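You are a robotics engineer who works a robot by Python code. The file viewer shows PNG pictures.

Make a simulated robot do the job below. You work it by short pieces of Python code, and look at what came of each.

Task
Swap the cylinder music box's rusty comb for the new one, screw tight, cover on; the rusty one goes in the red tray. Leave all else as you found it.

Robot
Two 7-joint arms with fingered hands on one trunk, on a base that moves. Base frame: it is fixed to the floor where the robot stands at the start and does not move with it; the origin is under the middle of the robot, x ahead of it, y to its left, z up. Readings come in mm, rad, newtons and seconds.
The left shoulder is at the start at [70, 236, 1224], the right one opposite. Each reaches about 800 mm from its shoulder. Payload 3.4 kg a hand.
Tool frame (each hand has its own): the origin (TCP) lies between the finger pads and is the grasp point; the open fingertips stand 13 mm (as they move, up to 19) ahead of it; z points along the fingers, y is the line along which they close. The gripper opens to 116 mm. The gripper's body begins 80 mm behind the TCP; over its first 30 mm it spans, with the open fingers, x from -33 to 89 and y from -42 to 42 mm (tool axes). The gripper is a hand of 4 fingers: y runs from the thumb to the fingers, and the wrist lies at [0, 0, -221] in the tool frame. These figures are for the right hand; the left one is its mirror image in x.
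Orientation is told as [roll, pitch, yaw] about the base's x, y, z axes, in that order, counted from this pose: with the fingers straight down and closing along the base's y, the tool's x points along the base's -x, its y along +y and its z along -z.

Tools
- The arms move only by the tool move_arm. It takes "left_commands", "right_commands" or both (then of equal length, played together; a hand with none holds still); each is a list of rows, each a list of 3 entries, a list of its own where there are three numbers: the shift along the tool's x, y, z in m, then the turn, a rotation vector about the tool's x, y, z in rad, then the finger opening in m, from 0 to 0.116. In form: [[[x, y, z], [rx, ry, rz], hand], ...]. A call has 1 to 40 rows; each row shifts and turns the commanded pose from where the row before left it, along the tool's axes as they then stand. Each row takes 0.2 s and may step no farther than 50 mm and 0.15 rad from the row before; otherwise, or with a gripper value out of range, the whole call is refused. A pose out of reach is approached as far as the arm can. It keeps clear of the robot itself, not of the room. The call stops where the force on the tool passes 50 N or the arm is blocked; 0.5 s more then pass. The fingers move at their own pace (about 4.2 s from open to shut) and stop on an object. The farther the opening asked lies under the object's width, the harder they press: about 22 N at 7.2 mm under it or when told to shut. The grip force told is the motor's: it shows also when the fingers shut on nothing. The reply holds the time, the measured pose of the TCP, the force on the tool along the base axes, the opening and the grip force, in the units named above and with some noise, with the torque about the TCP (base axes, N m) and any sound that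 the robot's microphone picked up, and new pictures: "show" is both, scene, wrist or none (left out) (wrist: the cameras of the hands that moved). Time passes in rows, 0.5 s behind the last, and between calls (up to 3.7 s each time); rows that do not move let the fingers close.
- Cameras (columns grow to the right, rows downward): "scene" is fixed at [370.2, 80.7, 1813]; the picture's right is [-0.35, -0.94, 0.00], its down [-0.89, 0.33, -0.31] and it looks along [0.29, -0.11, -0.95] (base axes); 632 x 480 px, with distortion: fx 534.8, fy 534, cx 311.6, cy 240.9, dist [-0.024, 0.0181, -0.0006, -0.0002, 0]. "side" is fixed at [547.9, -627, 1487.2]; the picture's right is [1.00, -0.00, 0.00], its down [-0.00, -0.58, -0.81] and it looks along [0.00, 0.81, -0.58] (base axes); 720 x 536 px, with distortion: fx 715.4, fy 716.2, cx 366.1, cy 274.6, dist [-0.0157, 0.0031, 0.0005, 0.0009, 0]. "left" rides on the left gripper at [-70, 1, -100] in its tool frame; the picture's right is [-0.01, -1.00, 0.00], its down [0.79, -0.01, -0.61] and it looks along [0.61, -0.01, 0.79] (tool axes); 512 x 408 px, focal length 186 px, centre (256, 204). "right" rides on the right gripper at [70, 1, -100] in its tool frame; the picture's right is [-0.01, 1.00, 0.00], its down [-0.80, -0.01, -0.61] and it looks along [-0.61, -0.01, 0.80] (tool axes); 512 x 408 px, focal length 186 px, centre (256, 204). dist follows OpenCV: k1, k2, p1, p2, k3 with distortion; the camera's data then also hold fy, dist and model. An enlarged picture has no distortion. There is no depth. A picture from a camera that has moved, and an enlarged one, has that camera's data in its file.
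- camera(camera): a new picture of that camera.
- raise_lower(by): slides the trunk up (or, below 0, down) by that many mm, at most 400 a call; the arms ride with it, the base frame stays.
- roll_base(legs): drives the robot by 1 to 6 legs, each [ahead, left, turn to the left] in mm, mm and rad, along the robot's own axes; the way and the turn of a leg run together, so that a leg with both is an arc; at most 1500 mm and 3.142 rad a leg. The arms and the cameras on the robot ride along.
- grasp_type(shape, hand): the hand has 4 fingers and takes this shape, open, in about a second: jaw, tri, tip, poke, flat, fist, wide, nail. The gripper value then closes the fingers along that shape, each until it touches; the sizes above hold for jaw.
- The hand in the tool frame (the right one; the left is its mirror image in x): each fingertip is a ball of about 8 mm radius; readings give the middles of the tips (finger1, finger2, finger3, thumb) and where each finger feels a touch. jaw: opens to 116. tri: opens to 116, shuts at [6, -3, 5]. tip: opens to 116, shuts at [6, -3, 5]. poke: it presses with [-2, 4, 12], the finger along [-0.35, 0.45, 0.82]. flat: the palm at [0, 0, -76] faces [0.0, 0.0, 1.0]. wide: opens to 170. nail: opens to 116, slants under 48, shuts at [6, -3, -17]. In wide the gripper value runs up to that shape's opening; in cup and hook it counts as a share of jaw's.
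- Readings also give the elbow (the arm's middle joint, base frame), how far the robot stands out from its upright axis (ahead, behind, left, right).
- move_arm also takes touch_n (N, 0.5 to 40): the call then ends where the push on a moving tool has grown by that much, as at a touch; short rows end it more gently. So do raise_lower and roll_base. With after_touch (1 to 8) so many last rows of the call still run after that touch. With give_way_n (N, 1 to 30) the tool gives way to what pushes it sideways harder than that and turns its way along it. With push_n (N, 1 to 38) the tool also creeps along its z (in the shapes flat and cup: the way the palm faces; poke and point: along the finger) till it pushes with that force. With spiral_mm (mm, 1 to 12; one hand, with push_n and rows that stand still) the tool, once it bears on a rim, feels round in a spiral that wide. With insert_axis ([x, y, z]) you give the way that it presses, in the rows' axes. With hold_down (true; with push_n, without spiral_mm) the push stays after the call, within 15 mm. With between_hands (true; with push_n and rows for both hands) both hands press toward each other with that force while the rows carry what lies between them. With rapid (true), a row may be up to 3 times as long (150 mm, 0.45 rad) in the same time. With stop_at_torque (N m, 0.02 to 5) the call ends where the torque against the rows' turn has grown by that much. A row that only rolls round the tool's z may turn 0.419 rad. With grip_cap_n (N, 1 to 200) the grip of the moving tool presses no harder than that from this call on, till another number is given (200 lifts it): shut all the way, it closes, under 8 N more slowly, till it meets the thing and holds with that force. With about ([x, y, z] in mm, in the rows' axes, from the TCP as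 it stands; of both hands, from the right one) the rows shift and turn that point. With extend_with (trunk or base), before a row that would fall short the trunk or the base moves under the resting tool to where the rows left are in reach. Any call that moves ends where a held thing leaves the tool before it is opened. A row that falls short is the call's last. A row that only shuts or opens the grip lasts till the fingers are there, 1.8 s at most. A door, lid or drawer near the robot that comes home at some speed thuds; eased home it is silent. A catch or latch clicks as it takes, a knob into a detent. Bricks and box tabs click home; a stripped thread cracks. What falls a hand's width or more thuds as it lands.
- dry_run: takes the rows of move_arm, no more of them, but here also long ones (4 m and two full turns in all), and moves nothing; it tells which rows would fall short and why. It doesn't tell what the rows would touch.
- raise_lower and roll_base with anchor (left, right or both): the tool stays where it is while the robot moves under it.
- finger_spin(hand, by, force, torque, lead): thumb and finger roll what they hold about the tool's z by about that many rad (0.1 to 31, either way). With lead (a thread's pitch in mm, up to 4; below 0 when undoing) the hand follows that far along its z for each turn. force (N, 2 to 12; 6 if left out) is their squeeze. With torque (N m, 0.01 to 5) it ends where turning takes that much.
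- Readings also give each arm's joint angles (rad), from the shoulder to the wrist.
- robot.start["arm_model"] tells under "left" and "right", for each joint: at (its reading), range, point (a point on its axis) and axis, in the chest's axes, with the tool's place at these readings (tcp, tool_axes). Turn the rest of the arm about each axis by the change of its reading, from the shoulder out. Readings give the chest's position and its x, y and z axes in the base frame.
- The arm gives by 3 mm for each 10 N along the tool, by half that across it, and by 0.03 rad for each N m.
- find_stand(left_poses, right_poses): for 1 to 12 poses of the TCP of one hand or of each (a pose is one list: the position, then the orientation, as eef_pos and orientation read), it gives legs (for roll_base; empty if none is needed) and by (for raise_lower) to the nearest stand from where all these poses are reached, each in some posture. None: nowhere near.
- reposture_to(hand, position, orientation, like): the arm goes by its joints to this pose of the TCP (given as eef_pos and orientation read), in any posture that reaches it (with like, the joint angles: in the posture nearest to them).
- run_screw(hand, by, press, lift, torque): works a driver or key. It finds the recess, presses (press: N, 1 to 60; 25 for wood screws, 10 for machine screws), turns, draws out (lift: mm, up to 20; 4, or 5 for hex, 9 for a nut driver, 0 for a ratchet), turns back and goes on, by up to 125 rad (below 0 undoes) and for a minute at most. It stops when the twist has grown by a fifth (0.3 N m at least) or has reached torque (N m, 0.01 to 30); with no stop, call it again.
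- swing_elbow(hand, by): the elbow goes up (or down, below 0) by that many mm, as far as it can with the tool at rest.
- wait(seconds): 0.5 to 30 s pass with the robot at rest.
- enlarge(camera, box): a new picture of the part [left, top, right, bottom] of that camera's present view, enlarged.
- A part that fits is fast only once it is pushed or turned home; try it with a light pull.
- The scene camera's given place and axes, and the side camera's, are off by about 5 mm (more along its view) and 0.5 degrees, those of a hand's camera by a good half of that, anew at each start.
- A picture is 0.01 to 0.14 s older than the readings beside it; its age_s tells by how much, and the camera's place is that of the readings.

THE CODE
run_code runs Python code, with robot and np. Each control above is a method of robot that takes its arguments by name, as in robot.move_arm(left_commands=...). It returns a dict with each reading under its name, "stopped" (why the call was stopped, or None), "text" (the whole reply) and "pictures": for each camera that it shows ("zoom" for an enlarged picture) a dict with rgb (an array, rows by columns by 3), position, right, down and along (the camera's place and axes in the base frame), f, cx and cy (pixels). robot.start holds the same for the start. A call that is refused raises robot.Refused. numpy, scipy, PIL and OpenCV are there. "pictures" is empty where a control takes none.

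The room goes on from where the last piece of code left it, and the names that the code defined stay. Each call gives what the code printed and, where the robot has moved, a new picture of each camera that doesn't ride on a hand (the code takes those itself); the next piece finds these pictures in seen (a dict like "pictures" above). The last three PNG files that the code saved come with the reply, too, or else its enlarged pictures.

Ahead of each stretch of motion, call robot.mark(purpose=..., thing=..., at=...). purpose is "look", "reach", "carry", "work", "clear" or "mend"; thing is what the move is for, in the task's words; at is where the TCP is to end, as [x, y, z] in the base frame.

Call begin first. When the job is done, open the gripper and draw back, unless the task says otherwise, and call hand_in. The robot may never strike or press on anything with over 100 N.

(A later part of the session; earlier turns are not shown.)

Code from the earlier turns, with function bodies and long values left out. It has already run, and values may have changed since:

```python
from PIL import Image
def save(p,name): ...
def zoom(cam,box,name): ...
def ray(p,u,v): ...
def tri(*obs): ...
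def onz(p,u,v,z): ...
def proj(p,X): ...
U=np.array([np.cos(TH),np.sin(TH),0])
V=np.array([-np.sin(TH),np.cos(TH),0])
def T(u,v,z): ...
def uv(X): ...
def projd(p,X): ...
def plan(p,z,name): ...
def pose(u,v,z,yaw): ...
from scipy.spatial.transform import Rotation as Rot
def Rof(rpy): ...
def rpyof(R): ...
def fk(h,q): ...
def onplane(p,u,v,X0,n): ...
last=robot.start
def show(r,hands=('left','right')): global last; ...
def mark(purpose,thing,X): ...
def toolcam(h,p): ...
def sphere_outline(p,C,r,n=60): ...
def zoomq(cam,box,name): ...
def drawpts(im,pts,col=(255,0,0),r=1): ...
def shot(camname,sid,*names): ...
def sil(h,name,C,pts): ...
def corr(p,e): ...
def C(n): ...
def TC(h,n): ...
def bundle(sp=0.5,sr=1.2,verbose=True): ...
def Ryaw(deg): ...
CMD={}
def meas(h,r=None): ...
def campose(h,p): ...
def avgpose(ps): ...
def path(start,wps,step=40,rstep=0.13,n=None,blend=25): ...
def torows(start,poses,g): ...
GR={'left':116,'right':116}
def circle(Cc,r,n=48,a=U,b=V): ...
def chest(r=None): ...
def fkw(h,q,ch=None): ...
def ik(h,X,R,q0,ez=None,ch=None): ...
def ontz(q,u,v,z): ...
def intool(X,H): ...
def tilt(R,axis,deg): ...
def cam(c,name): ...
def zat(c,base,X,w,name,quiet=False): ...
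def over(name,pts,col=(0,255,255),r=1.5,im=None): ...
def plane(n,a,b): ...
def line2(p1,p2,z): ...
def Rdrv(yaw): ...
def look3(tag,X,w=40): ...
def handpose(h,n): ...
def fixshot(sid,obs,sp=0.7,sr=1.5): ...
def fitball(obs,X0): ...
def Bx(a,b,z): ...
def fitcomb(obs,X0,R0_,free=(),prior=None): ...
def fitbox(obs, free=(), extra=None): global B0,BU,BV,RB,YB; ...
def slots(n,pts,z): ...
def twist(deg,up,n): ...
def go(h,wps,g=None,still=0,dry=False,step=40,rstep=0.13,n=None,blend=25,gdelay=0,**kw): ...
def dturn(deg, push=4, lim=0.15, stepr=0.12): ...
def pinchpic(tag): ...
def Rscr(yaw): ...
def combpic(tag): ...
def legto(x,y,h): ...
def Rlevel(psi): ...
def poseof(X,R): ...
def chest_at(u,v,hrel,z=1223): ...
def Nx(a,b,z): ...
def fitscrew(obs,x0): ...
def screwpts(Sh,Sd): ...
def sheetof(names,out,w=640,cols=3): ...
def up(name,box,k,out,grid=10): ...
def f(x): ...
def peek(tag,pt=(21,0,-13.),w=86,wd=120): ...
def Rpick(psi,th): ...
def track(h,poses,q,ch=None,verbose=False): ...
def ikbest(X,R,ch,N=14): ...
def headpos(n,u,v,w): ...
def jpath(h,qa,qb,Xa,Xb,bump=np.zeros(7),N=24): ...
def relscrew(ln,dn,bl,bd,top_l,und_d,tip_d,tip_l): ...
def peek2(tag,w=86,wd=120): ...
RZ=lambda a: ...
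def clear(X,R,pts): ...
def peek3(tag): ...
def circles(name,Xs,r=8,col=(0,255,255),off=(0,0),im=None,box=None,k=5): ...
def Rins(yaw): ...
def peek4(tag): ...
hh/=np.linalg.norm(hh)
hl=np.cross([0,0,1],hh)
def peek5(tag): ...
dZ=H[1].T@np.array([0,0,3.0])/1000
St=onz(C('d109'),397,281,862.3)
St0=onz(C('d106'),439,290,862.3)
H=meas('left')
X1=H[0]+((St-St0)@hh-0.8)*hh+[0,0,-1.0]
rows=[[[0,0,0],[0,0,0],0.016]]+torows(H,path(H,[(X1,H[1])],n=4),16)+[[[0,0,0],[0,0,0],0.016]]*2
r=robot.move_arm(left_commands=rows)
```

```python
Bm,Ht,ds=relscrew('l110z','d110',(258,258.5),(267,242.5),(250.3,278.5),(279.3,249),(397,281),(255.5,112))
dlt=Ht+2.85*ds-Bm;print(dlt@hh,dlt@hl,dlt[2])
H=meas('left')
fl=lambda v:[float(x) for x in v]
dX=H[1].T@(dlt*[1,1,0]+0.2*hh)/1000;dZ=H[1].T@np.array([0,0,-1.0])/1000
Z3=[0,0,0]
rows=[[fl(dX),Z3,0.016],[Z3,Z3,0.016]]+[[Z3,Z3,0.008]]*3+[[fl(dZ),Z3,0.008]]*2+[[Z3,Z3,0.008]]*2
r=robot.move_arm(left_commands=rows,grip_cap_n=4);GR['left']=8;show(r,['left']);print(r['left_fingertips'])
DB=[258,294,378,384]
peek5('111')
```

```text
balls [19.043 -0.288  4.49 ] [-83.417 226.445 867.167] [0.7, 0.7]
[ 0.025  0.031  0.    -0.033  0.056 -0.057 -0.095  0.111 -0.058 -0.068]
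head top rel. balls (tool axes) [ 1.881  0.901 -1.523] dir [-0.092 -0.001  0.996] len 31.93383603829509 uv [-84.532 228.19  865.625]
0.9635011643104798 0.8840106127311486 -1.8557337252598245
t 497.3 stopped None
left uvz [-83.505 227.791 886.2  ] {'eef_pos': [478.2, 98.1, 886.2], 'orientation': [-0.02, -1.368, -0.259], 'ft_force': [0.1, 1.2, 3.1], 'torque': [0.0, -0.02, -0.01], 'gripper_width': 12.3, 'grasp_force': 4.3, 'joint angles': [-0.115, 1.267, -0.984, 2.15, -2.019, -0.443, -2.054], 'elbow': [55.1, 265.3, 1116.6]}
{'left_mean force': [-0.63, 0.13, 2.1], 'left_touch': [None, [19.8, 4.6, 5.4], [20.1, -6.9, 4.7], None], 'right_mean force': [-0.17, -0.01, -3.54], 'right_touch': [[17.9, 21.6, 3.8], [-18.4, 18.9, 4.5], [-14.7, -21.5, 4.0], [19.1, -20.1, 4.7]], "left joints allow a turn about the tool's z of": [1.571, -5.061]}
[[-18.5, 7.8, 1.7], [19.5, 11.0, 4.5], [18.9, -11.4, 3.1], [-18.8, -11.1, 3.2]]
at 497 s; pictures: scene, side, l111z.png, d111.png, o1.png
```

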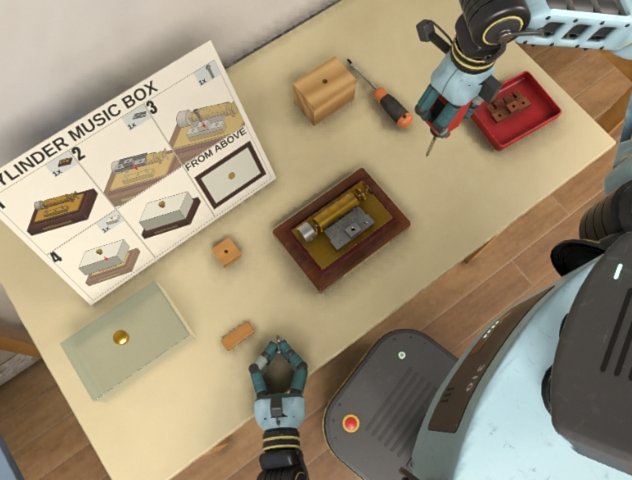

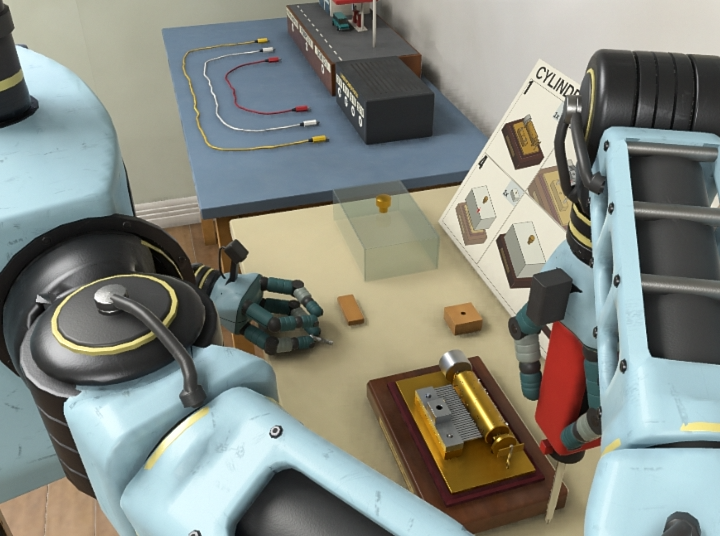

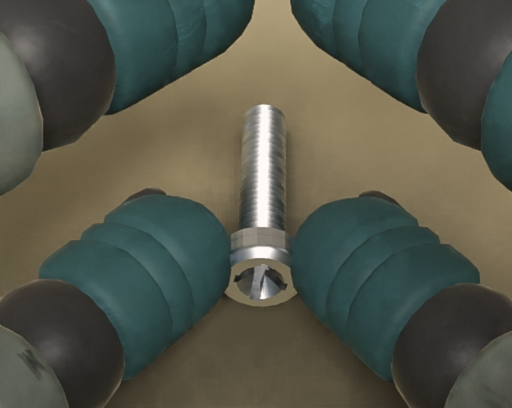

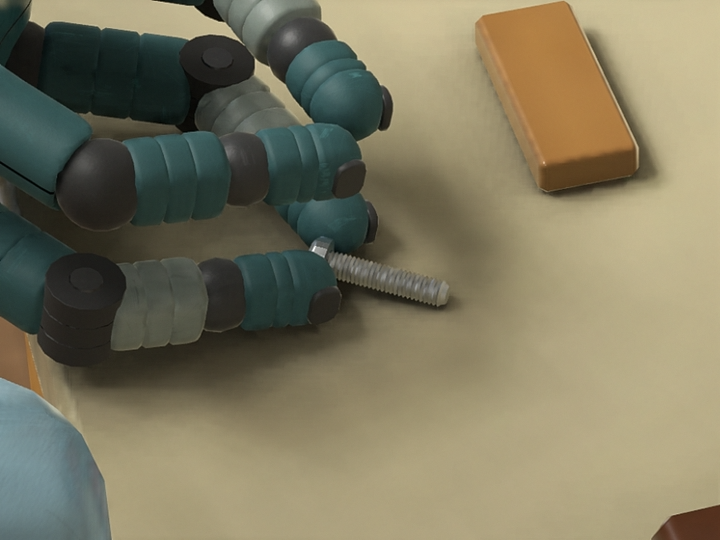

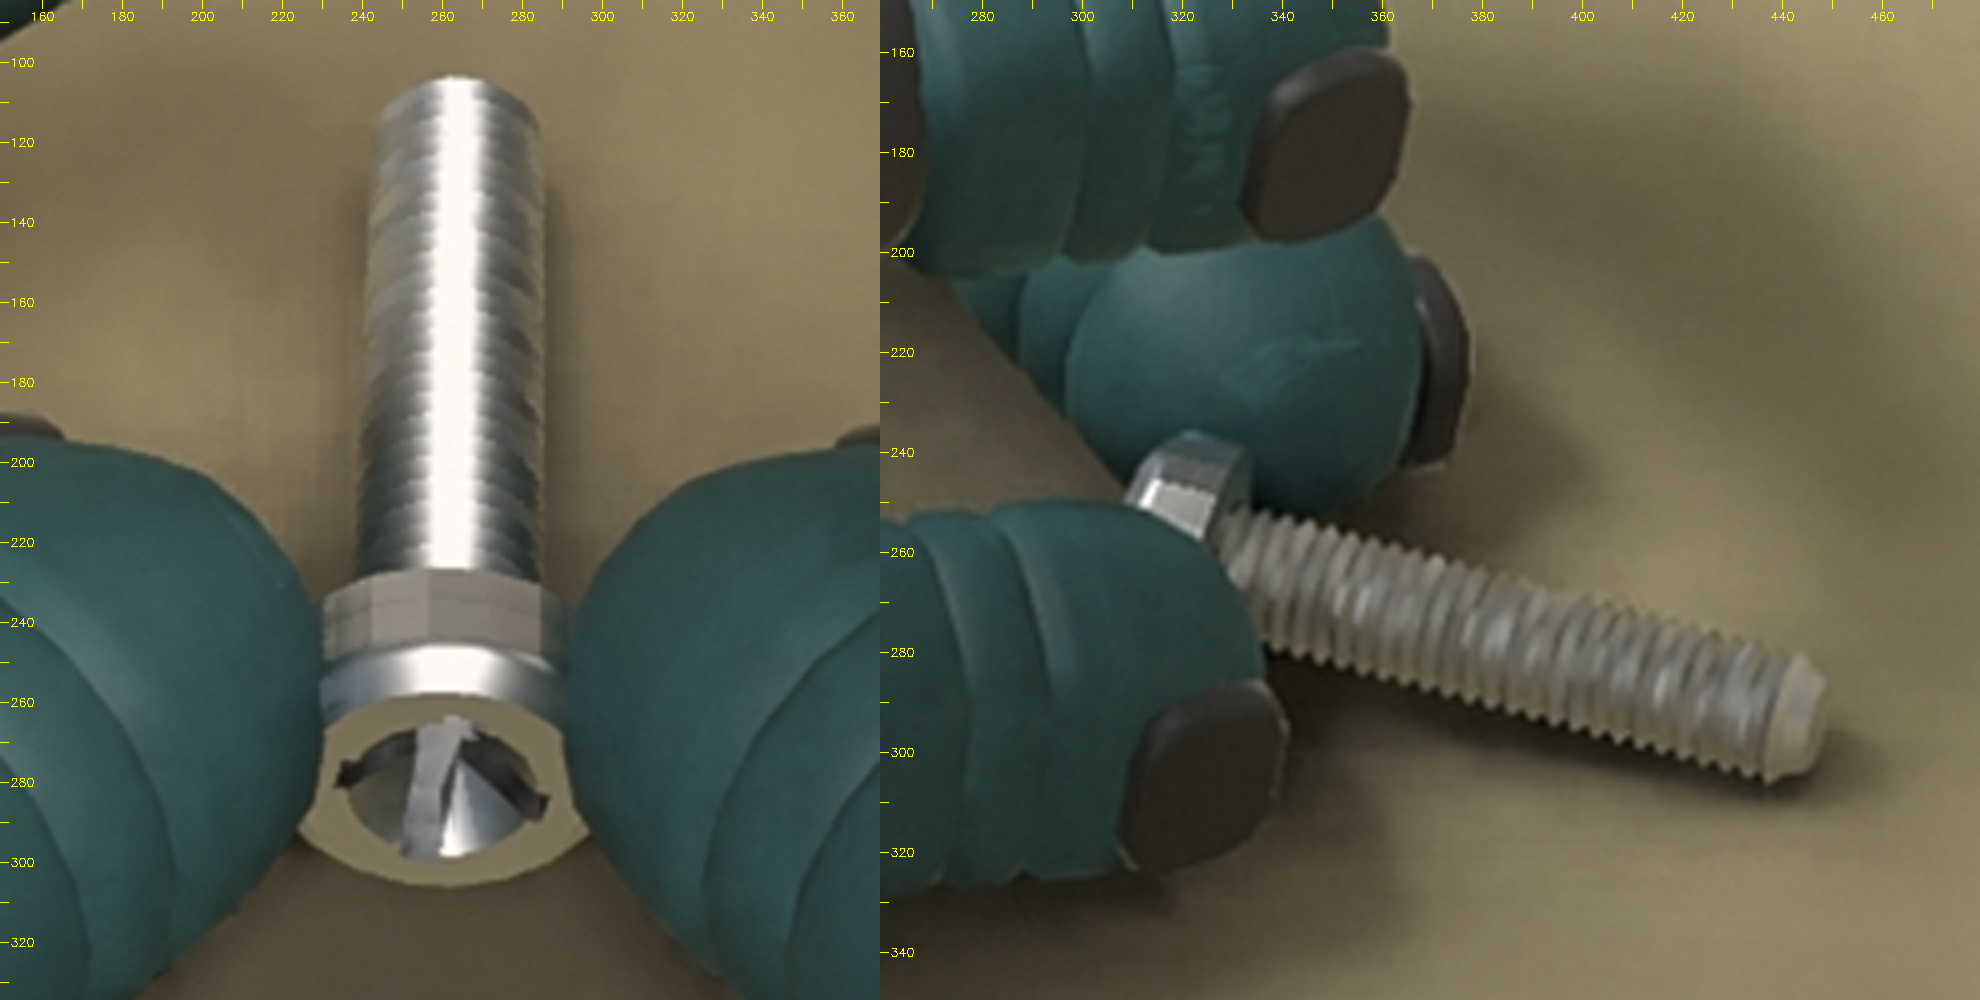

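```python
H=meas('left');UZ=H[1].T@np.array([0,0,1.0])/1000
mark('carry','screw',H[0]+[0,0,15])
rows=[[fl(-2.0*UZ),Z3,0.008],[Z3,Z3,0.008],[Z3,Z3,0.008],[fl(11*UZ),Z3,0.008],[fl(6*UZ),Z3,0.008]]
r=robot.move_arm(left_commands=rows);show(r,['left']);print(r['left_fingertips'])
peek5('112')
```

```text
t 499.0 stopped None
left uvz [-82.12  227.183 900.   ] {'eef_pos': [479.7, 97.9, 900.0], 'orientation': [-0.026, -1.37, -0.252], 'ft_force': [-0.4, -0.7, -0.9], 'torque': [-0.01, 0.02, 0.0], 'gripper_width': 12.2, 'grasp_force': 4.6, 'joint angles': [-0.131, 1.304, -0.953, 2.204, -1.958, -0.431, -2.094], 'elbow': [51.6, 266.1, 1128.1]}
{'left_touch': [None, [20.4, 3.6, 3.7], [20.3, -5.1, 3.2], None], 'right_touch': [[17.5, 21.0, 3.9], [-17.7, 18.8, 3.4], [-15.3, -21.7, 3.6], [19.0, -19.5, 3.4]], "left joints allow a turn about the tool's z of": [1.571, -5.061]}
[[-18.5, 7.8, 1.7], [18.9, 10.9, 3.7], [18.7, -12.2, 3.5], [-18.8, -11.1, 3.2]]
at 499 s; pictures: scene, side, l112z.png, d112.png, o1.png
```

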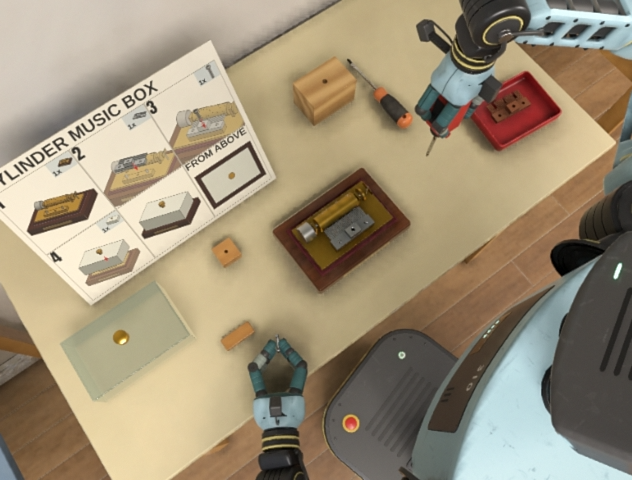

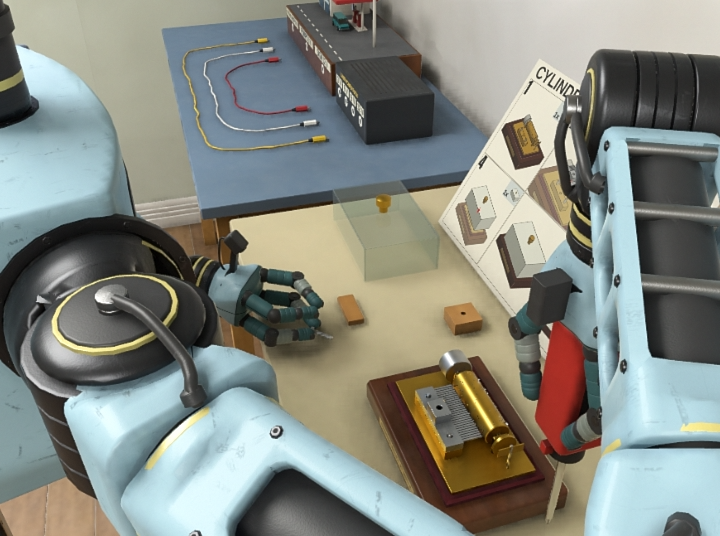

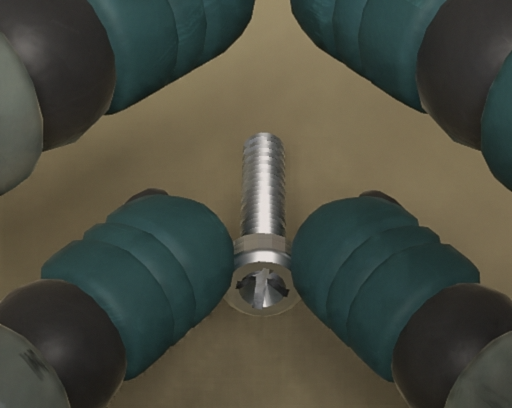

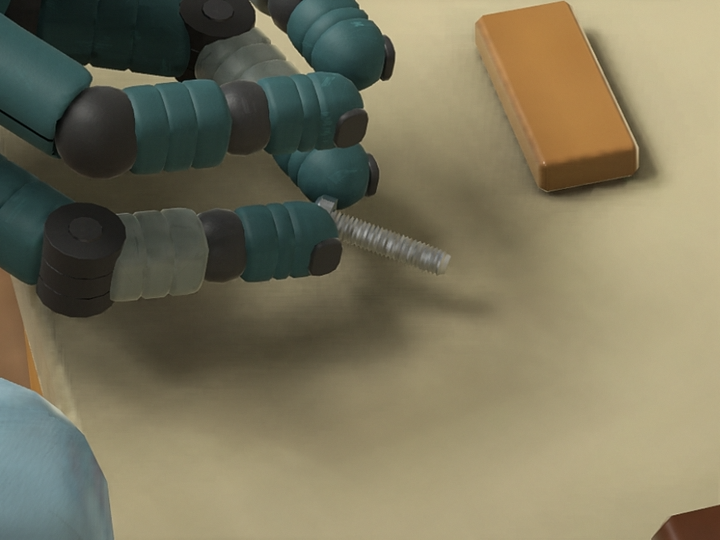

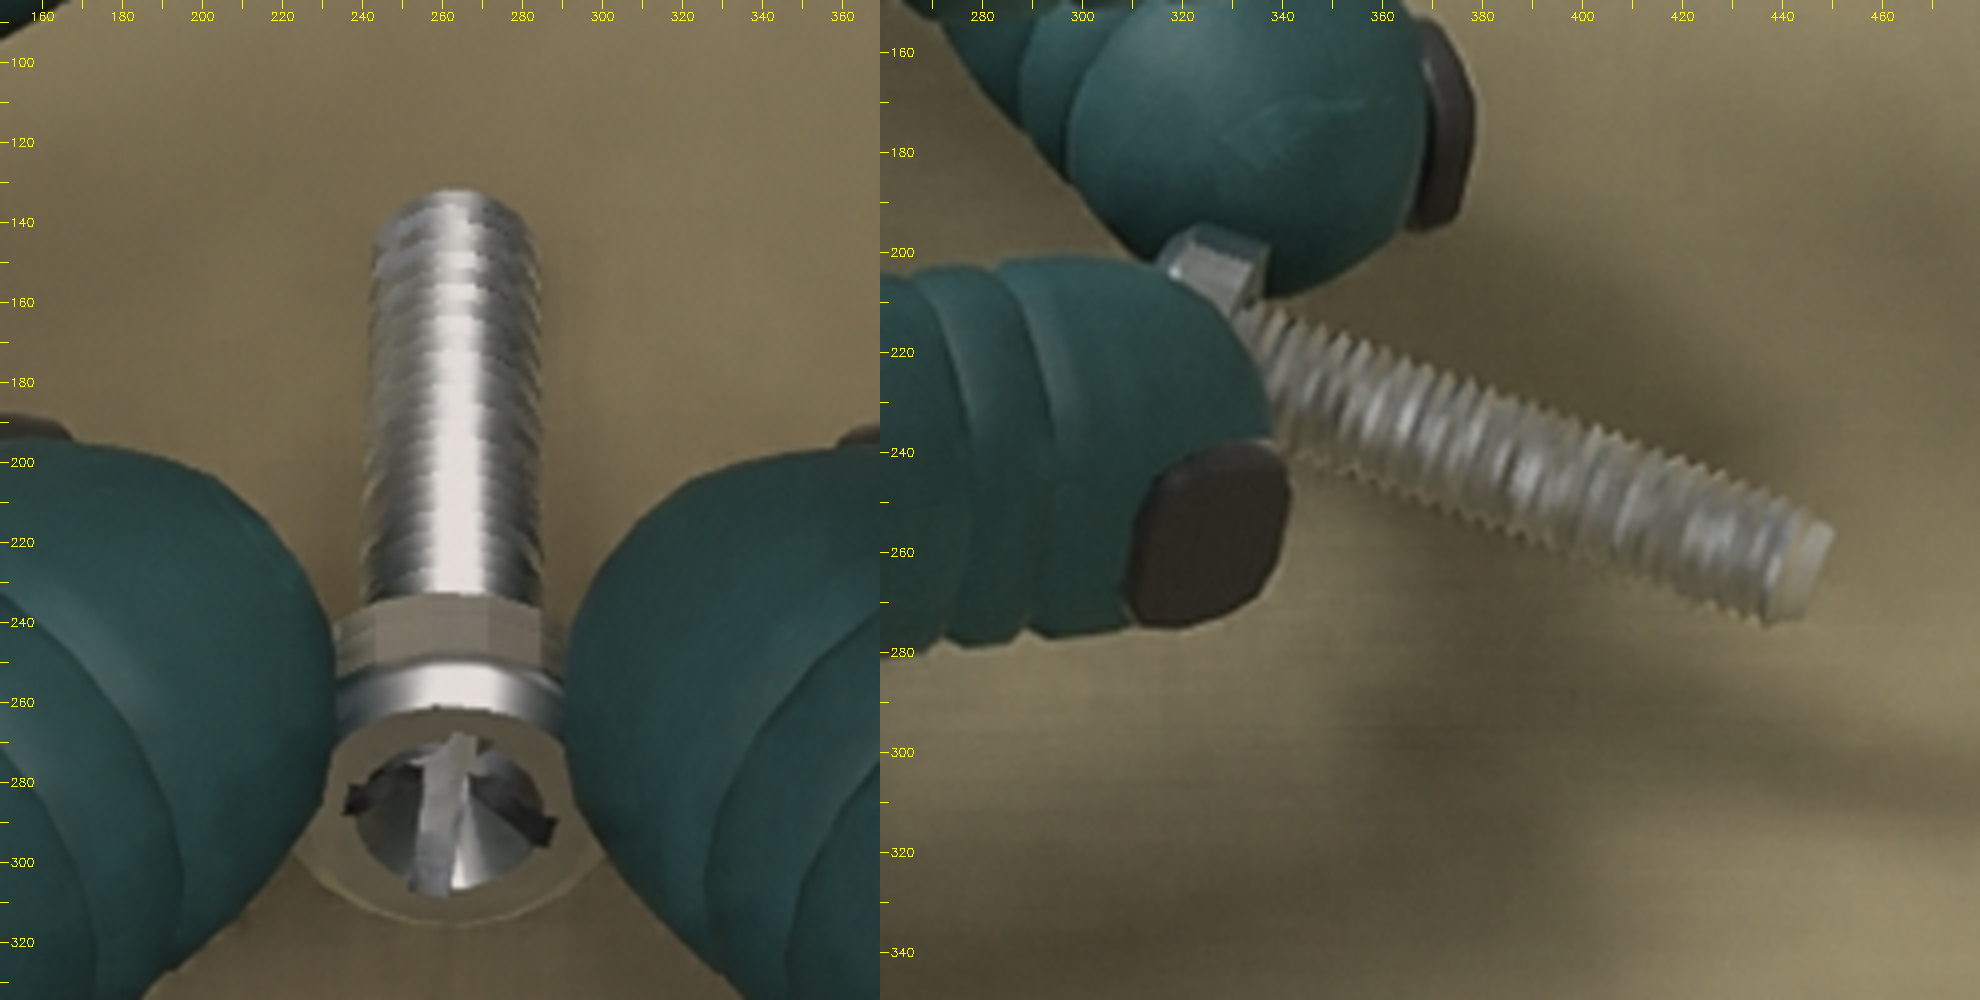

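```python
zoom('left',[207,172,293,241],'l113a');shot('left','l113a','l113a')
r=robot.wait(seconds=1.0);show(r,['left']);print(r['left_fingertips'])
peek5('113')
ims=[up(n,(190,110,340,340),4,None,10) for n in ('l112z','l113a','l113z')]
Image.fromarray(np.hstack(ims)).save('o2.png')
```

```text
t 500.0 stopped None
left uvz [-82.643 226.814 900.4  ] {'eef_pos': [479.3, 97.4, 900.4], 'orientation': [-0.025, -1.368, -0.256], 'ft_force': [-0.2, -0.7, -0.6], 'torque': [-0.02, -0.01, -0.03], 'gripper_width': 12.2, 'grasp_force': 3.8, 'joint angles': [-0.133, 1.306, -0.955, 2.204, -1.958, -0.433, -2.098], 'elbow': [51.6, 266.1, 1128.1]}
{'left_mean force': [0.26, 0.08, -0.08], 'left_touch': [None, [19.7, 4.2, 3.9], [20.3, -6.0, 4.1], None], 'right_mean force': [0.01, 0.14, -3.05], 'right_touch': [[17.9, 21.6, 4.0], [-18.1, 18.7, 4.4], [-15.1, -22.7, 3.9], [18.7, -20.4, 4.6]]}
[[-18.5, 7.8, 1.7], [18.9, 10.9, 3.7], [18.7, -12.2, 3.5], [-18.8, -11.1, 3.2]]
at 500 s; pictures: scene, side, d113.png, o1.png, o2.png
```

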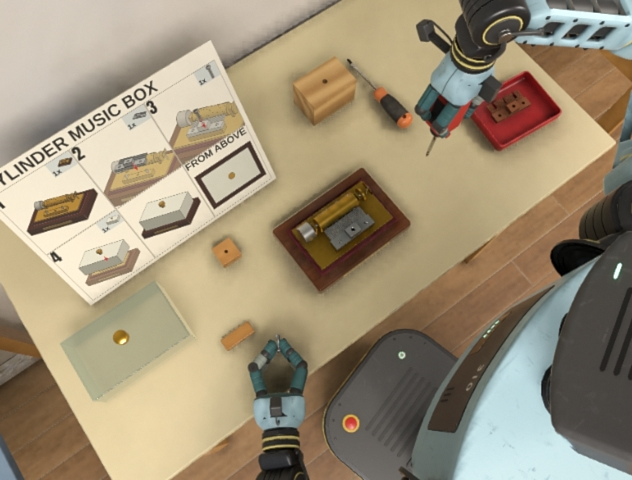

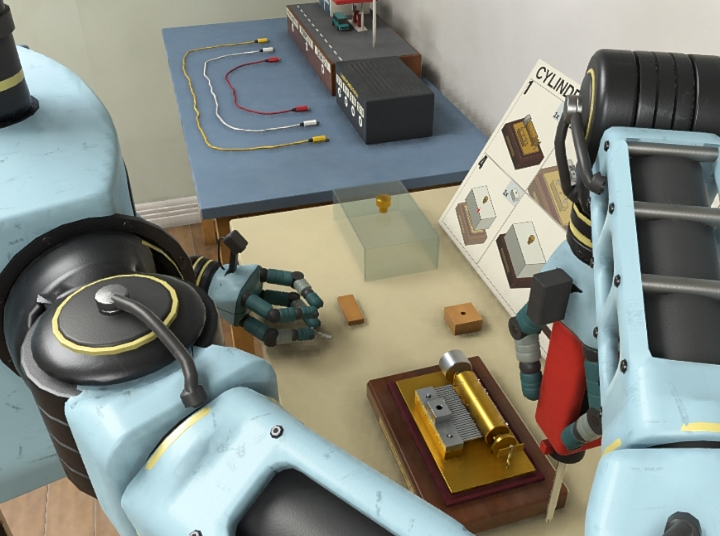

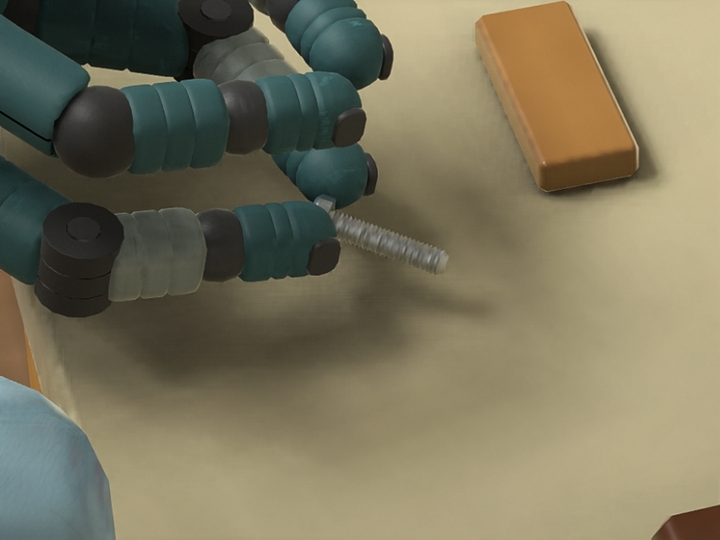

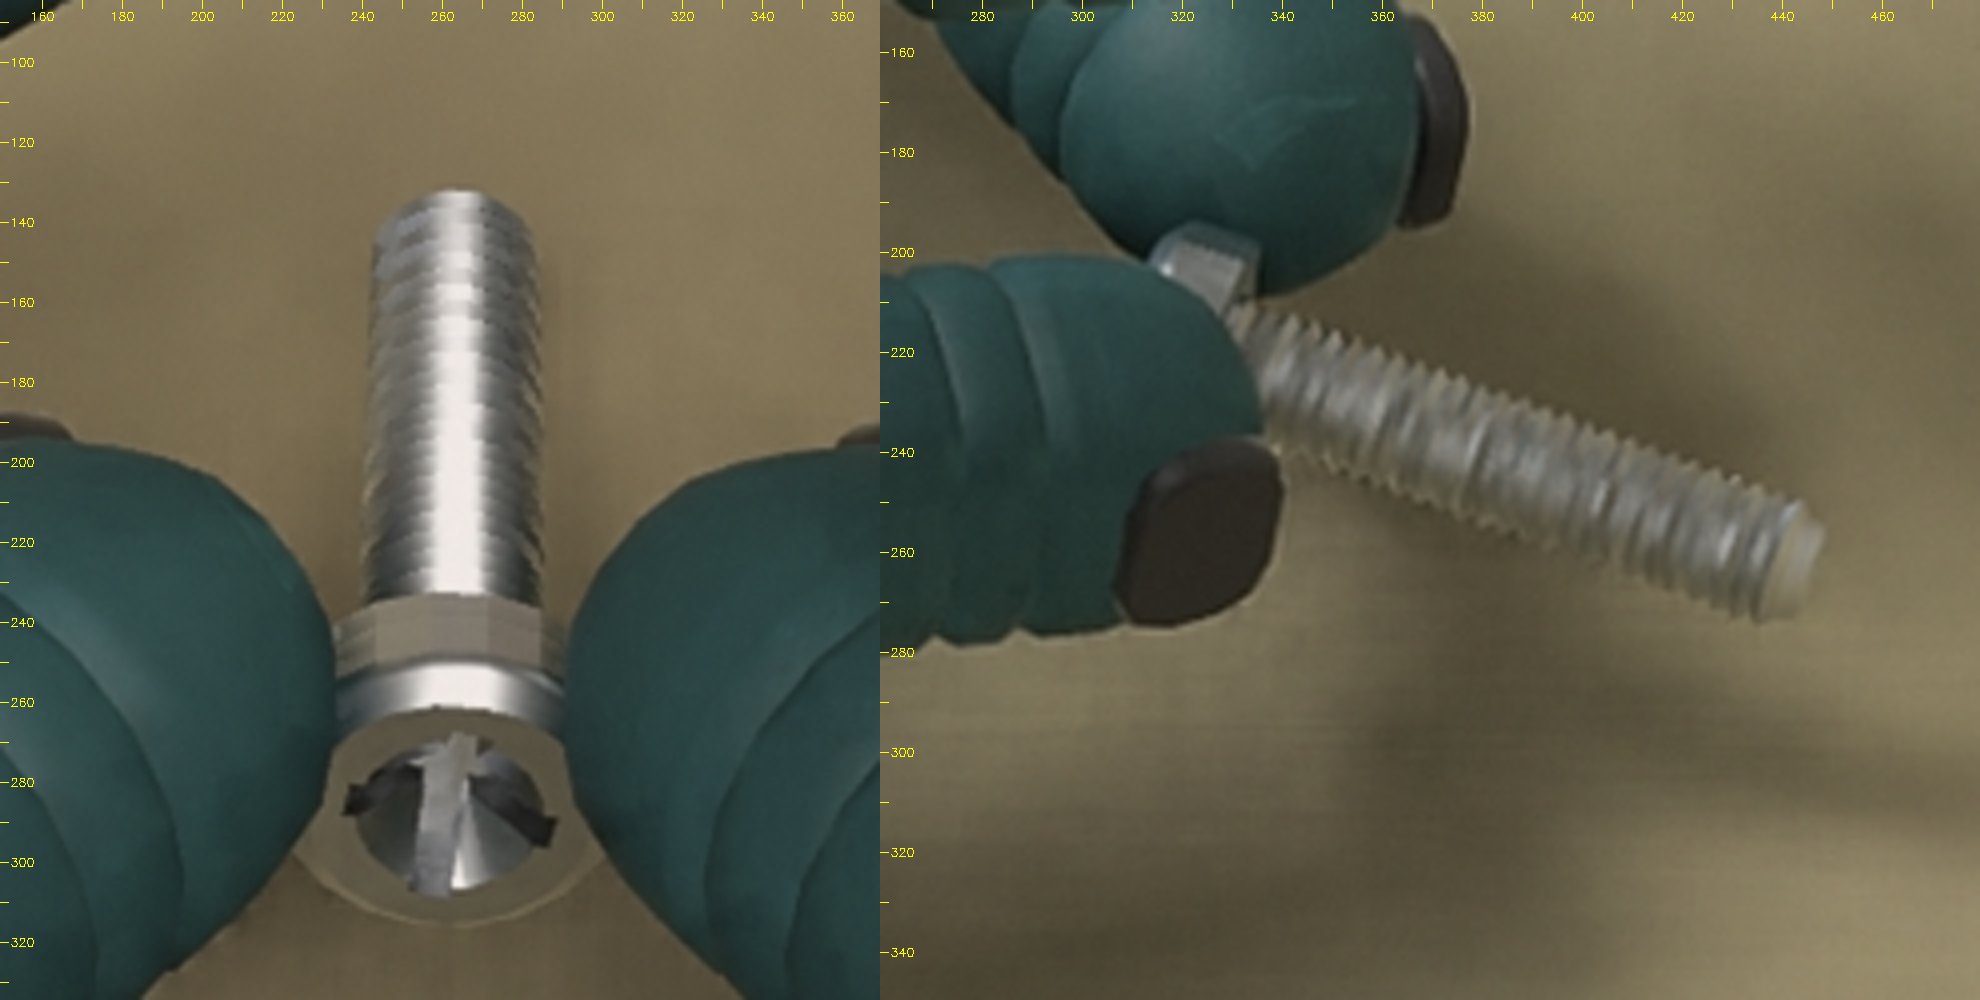

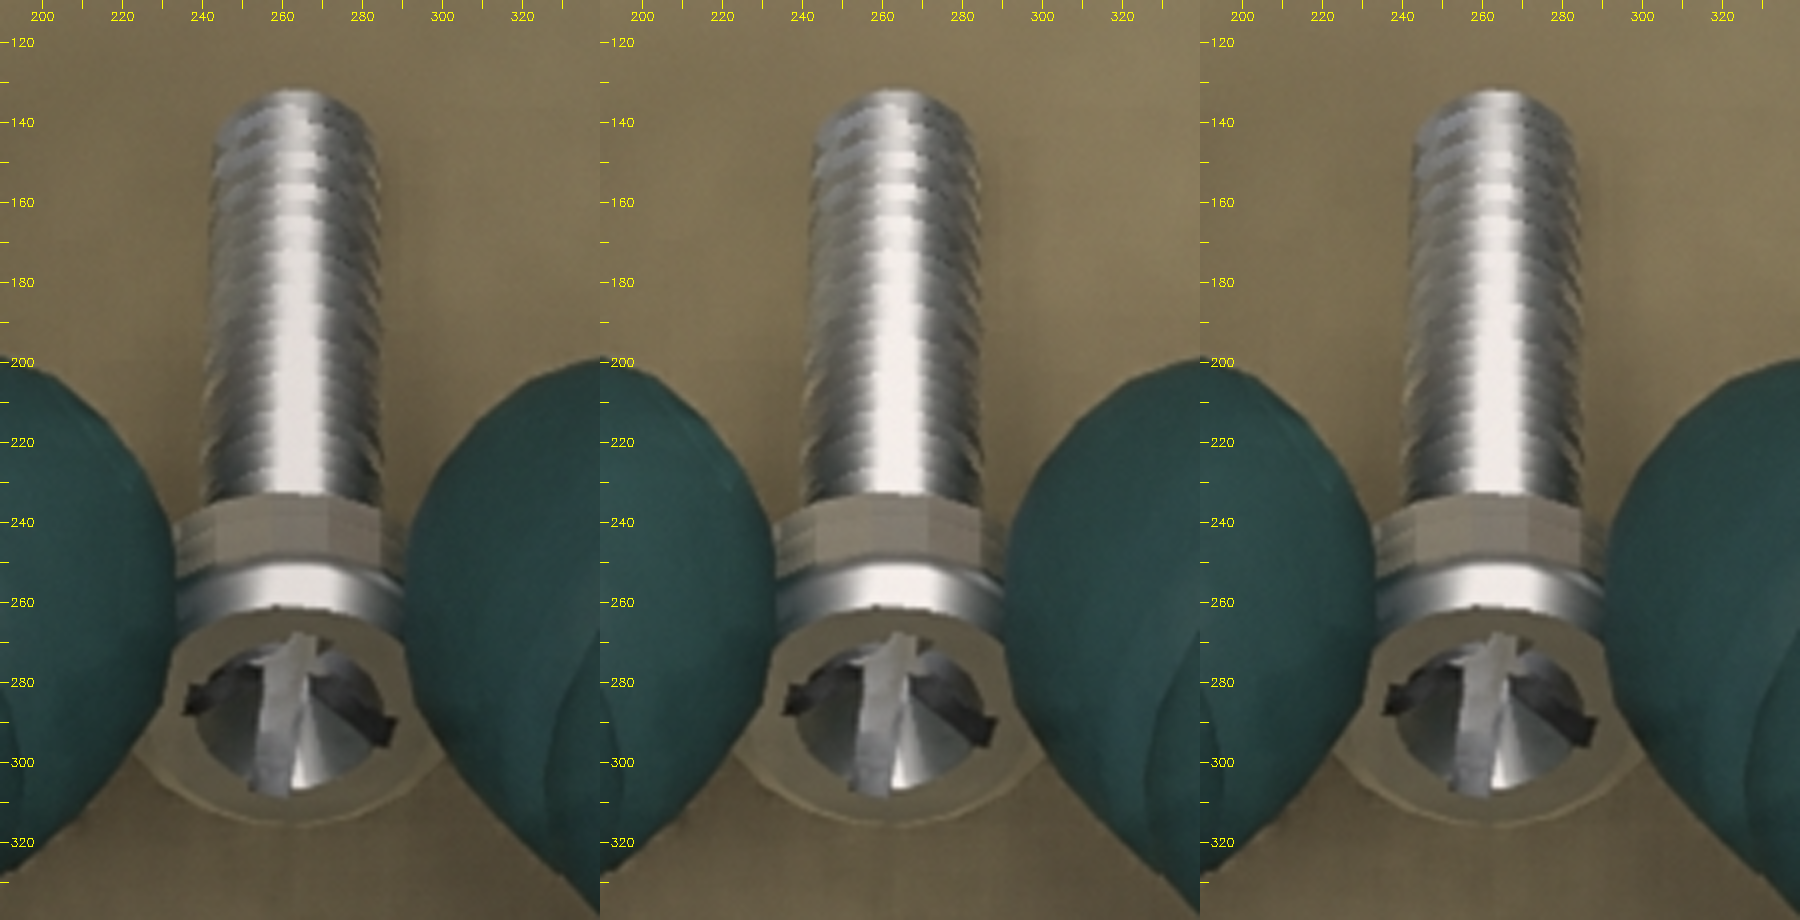

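```python
Bm,Ht,ds=relscrew('l113z','d113',(262,265),(314.8,206.3),(262,288.5),None,(444.5,263),(263.5,144))
Hn=handpose('left','l113z');dT=Hn[1].T@ds
rel=Hn[1].T@(Ht-Bm);print('axial',rel@dT,'lateral',rel-(rel@dT)*dT)
topT=np.array([19,-0.3,3.8])+rel;tipT=topT+32*dT;print(topT,tipT)
print(projd(TC('left','l113z'),np.array([topT,tipT,[19,-0.3,3.8]])))
relscrew('l111z','d111',(260.5,265.5),(315.5,255.5),(260.5,282),(329,262),(446,293),(263.5,113));
```

```text
balls [19.089 -0.724  3.442] [-82.812 226.531 880.747] [0.6, 0.6]
[-0.    -0.     0.     0.     0.    -0.834  0.836 -0.502 -0.593]
head top rel. balls (tool axes) [ 2.786 -0.019 -1.121] dir [0.036 0.01  0.999] len 32.00000000068035 uv [-84.236 227.38  878.243]
axial -1.0195406252636656 lateral [ 2.823 -0.01  -0.102]
[21.786 -0.319  2.679] [22.94  -0.011 34.658]
[[261.573 289.697]
 [263.144 145.222]
 [261.553 266.219]]
balls [18.889 -0.579  3.096] [-83.148 227.17  866.15 ] [0.6, 0.6]
[-0.441 -0.547  0.    -0.112 -1.068  0.985 -0.999  0.96  -0.653 -0.73 ]
head top rel. balls (tool axes) [ 1.401  0.032 -1.284] dir [-0.101  0.003  0.995] len 31.77606751211969 uv [-84.44  228.009 865.037]
at 500 s; pictures: none, as the robot has not moved
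```

```python
H=meas('left');CMD['left']=H
X1=H[0]+28*U-42*V+[0,0,6]
mark('carry','screw',Bx(0,0,50))
r=go('left',[(X1,H[1])],g=8,n=8)
def slipview(tag,prev):
    zoom('left',[207,172,293,241],'l'+tag+'z');shot('left','l'+tag,'l'+tag+'z')
    Image.fromarray(np.hstack([up(n,(190,90,340,340),4,None,10) for n in ('l113z','l'+prev+'z','l'+tag+'z')])).save('o1.png')
slipview('114','113')
```

```text
t 501.9 stopped None
left uvz [-53.564 185.843 907.8  ] {'eef_pos': [518.6, 66.1, 907.8], 'orientation': [-0.025, -1.37, -0.256], 'ft_force': [-0.2, 0.2, 0.5], 'torque': [0.04, 0.01, -0.02], 'gripper_width': 12.2, 'grasp_force': 4.2, 'joint angles': [-0.162, 1.096, -0.846, 2.213, -1.665, -0.25, -2.473], 'elbow': [55.0, 245.9, 1078.9]}
{'left_touch': [None, [20.2, 4.4, 4.7], [20.4, -5.8, 4.2], None], 'right_touch': [[17.9, 22.2, 4.2], [-18.1, 18.9, 3.3], [-14.6, -22.0, 3.6], [18.4, -20.0, 3.7]], "left joints allow a turn about the tool's z of": [1.571, -5.411]}
rows 8 err uvz [1.079 1.029 1.4  ] rot [-0.506 -1.935  0.   ] tips [[-18.5, 7.8, 1.7], [18.9, 10.9, 3.7], [18.7, -12.2, 3.5], [-18.8, -11.1, 3.2]]
at 502 s; pictures: scene, side, l114z.png, o1.png
```

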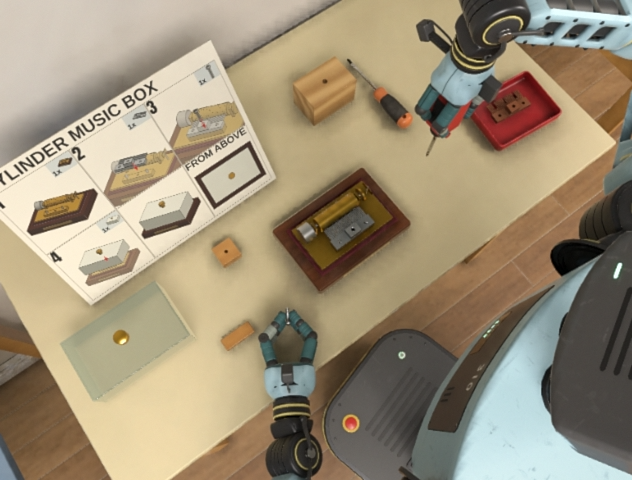

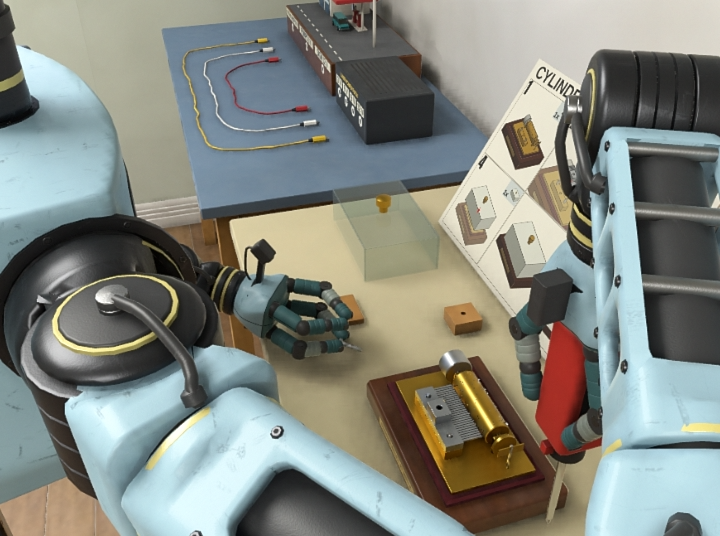

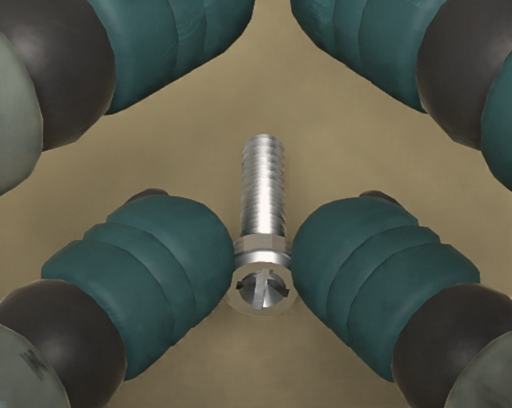

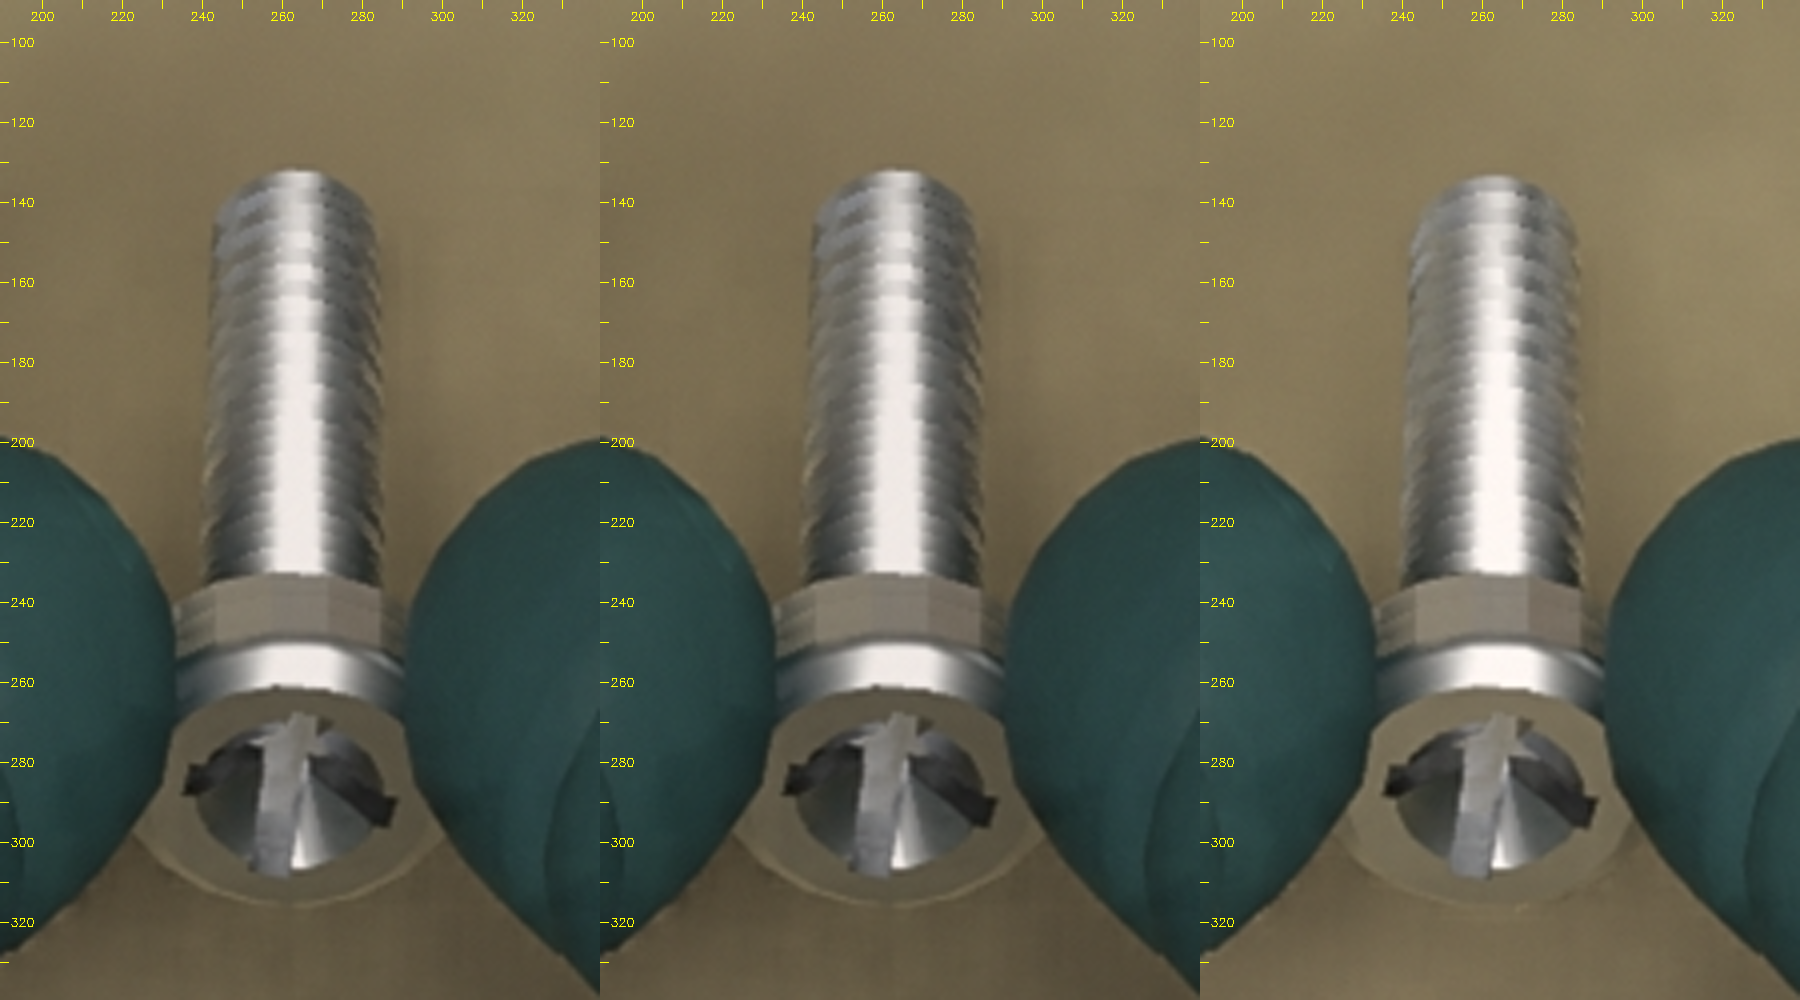

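```python
H=meas('left');CMD['left']=H;qn=np.array(last['left_joint angles'])
def Rins(yaw,dt):
    a=np.cross(dt,[0,0,1.]);return Ryaw(yaw)@Rot.from_rotvec(a/np.linalg.norm(a)*np.arccos(dt[2])).as_matrix()
dT=np.array([0.043,0.006,1.]);dT/=np.linalg.norm(dT);tipT=topT+32*dT
HP=[[x,s*20,13] for x in (27,-27) for s in (1,-1)]+[[x,s*66,-35] for x in (29,-29) for s in (1,-1)]+[[51,8,-88],[51,-8,-88]]
for yw in (-32,-15):
  Ri=Rins(16.1+yw,dT)
  XM=T(0,150,900)-Ri@tipT
  for g0 in ([1.0,0.4,-1.3,1.9,-1.9,1.6,-1.0],):
    qm,e=ik('left',XM,Ri,np.array(g0));print(yw,qm.round(2),e)
    jp=jpath('left',qn,qm,H,(XM,Ri),[0.07,0.1,0,0.13,0,0,0])
    ps=path(H,jp,8,0.06,None,0)
    for X,R in ps[::3]:print('  ',uv(X+R@tipT).round(),np.round([R[:,2]@U,R[:,2]@V,R[2,2]],2),round(R[2,1],2),round(clear(X,R,HP)))
    q,w,mm=track('left',ps,qn);print(len(ps),q,w,mm)
    qi,e=ik('left',Bx(0,0,20)-Ri@tipT,Ri,qm);print(qi.round(2),e)
    print('spin',np.degrees(np.sum([Rot.from_matrix(a[1].T@b[1]).as_rotvec() for a,b in zip([H]+ps[:-1],ps)],0)))
```

```text
-32 [ 1.15  0.36 -1.32  1.74 -1.96  1.68 -1.1 ] 0.00014369623815029792
   [-28. 167. 879.] [ 0.82 -0.53 -0.2 ] -0.01 17
   [-24. 146. 888.] [ 0.77 -0.6  -0.21] -0.05 26
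   [-22. 121. 896.] [ 0.69 -0.68 -0.24] -0.1 36
   [-22.  96. 900.] [ 0.58 -0.76 -0.3 ] -0.16 40
   [-25.  76. 898.] [ 0.45 -0.8  -0.41] -0.22 39
   [-28.  70. 890.] [ 0.33 -0.78 -0.54] -0.27 34
   [-27.  74. 882.] [ 0.23 -0.71 -0.67] -0.3 28
   [-23.  86. 877.] [ 0.16 -0.59 -0.79] -0.3 26
   [-18. 102. 876.] [ 0.11 -0.46 -0.88] -0.26 29
   [-11. 120. 880.] [ 0.07 -0.3  -0.95] -0.19 37
   [ -4. 138. 890.] [ 0.05 -0.14 -0.99] -0.09 50
   [  0. 150. 900.] [ 0.03 -0.03 -1.  ] -0.01 62
34 [ 1.099  0.348 -1.267  1.735 -2.006  1.718 -1.117] 0.0007712574588168816 0.2892006693717408
[ 1.25 -0.15 -1.33  1.38 -1.97  1.74 -0.95] 0.00043471800500151483
spin [  3.821  73.624 -27.179]
-15 [ 1.12  0.36 -1.29  1.74 -1.99  1.7  -0.82] 0.00013003860325876382
   [-28. 167. 879.] [ 0.82 -0.53 -0.2 ] -0.01 17
   [-24. 145. 888.] [ 0.77 -0.6  -0.21] -0.07 26
   [-22. 120. 896.] [ 0.69 -0.69 -0.24] -0.14 35
   [-24.  95. 899.] [ 0.58 -0.76 -0.3 ] -0.22 39
   [-27.  78. 896.] [ 0.45 -0.79 -0.41] -0.3 37
   [-29.  72. 889.] [ 0.33 -0.77 -0.54] -0.37 31
   [-28.  77. 881.] [ 0.24 -0.7  -0.67] -0.4 26
   [-24.  87. 876.] [ 0.18 -0.6  -0.78] -0.39 24
   [-19. 102. 875.] [ 0.13 -0.47 -0.87] -0.34 27
   [-13. 118. 879.] [ 0.09 -0.32 -0.94] -0.25 34
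   [ -6. 134. 887.] [ 0.06 -0.17 -0.98] -0.14 46
   [ -1. 148. 898.] [ 0.04 -0.03 -1.  ] -0.02 60
35 [ 1.065  0.345 -1.227  1.735 -2.047  1.75  -0.844] 0.0006690903653343001 0.25742057903051796
[ 1.23 -0.14 -1.31  1.38 -2.    1.76 -0.67] 0.00042705607987828876
spin [ -8.152  68.14  -43.213]
at 502 s; pictures: none, as the robot has not moved
```

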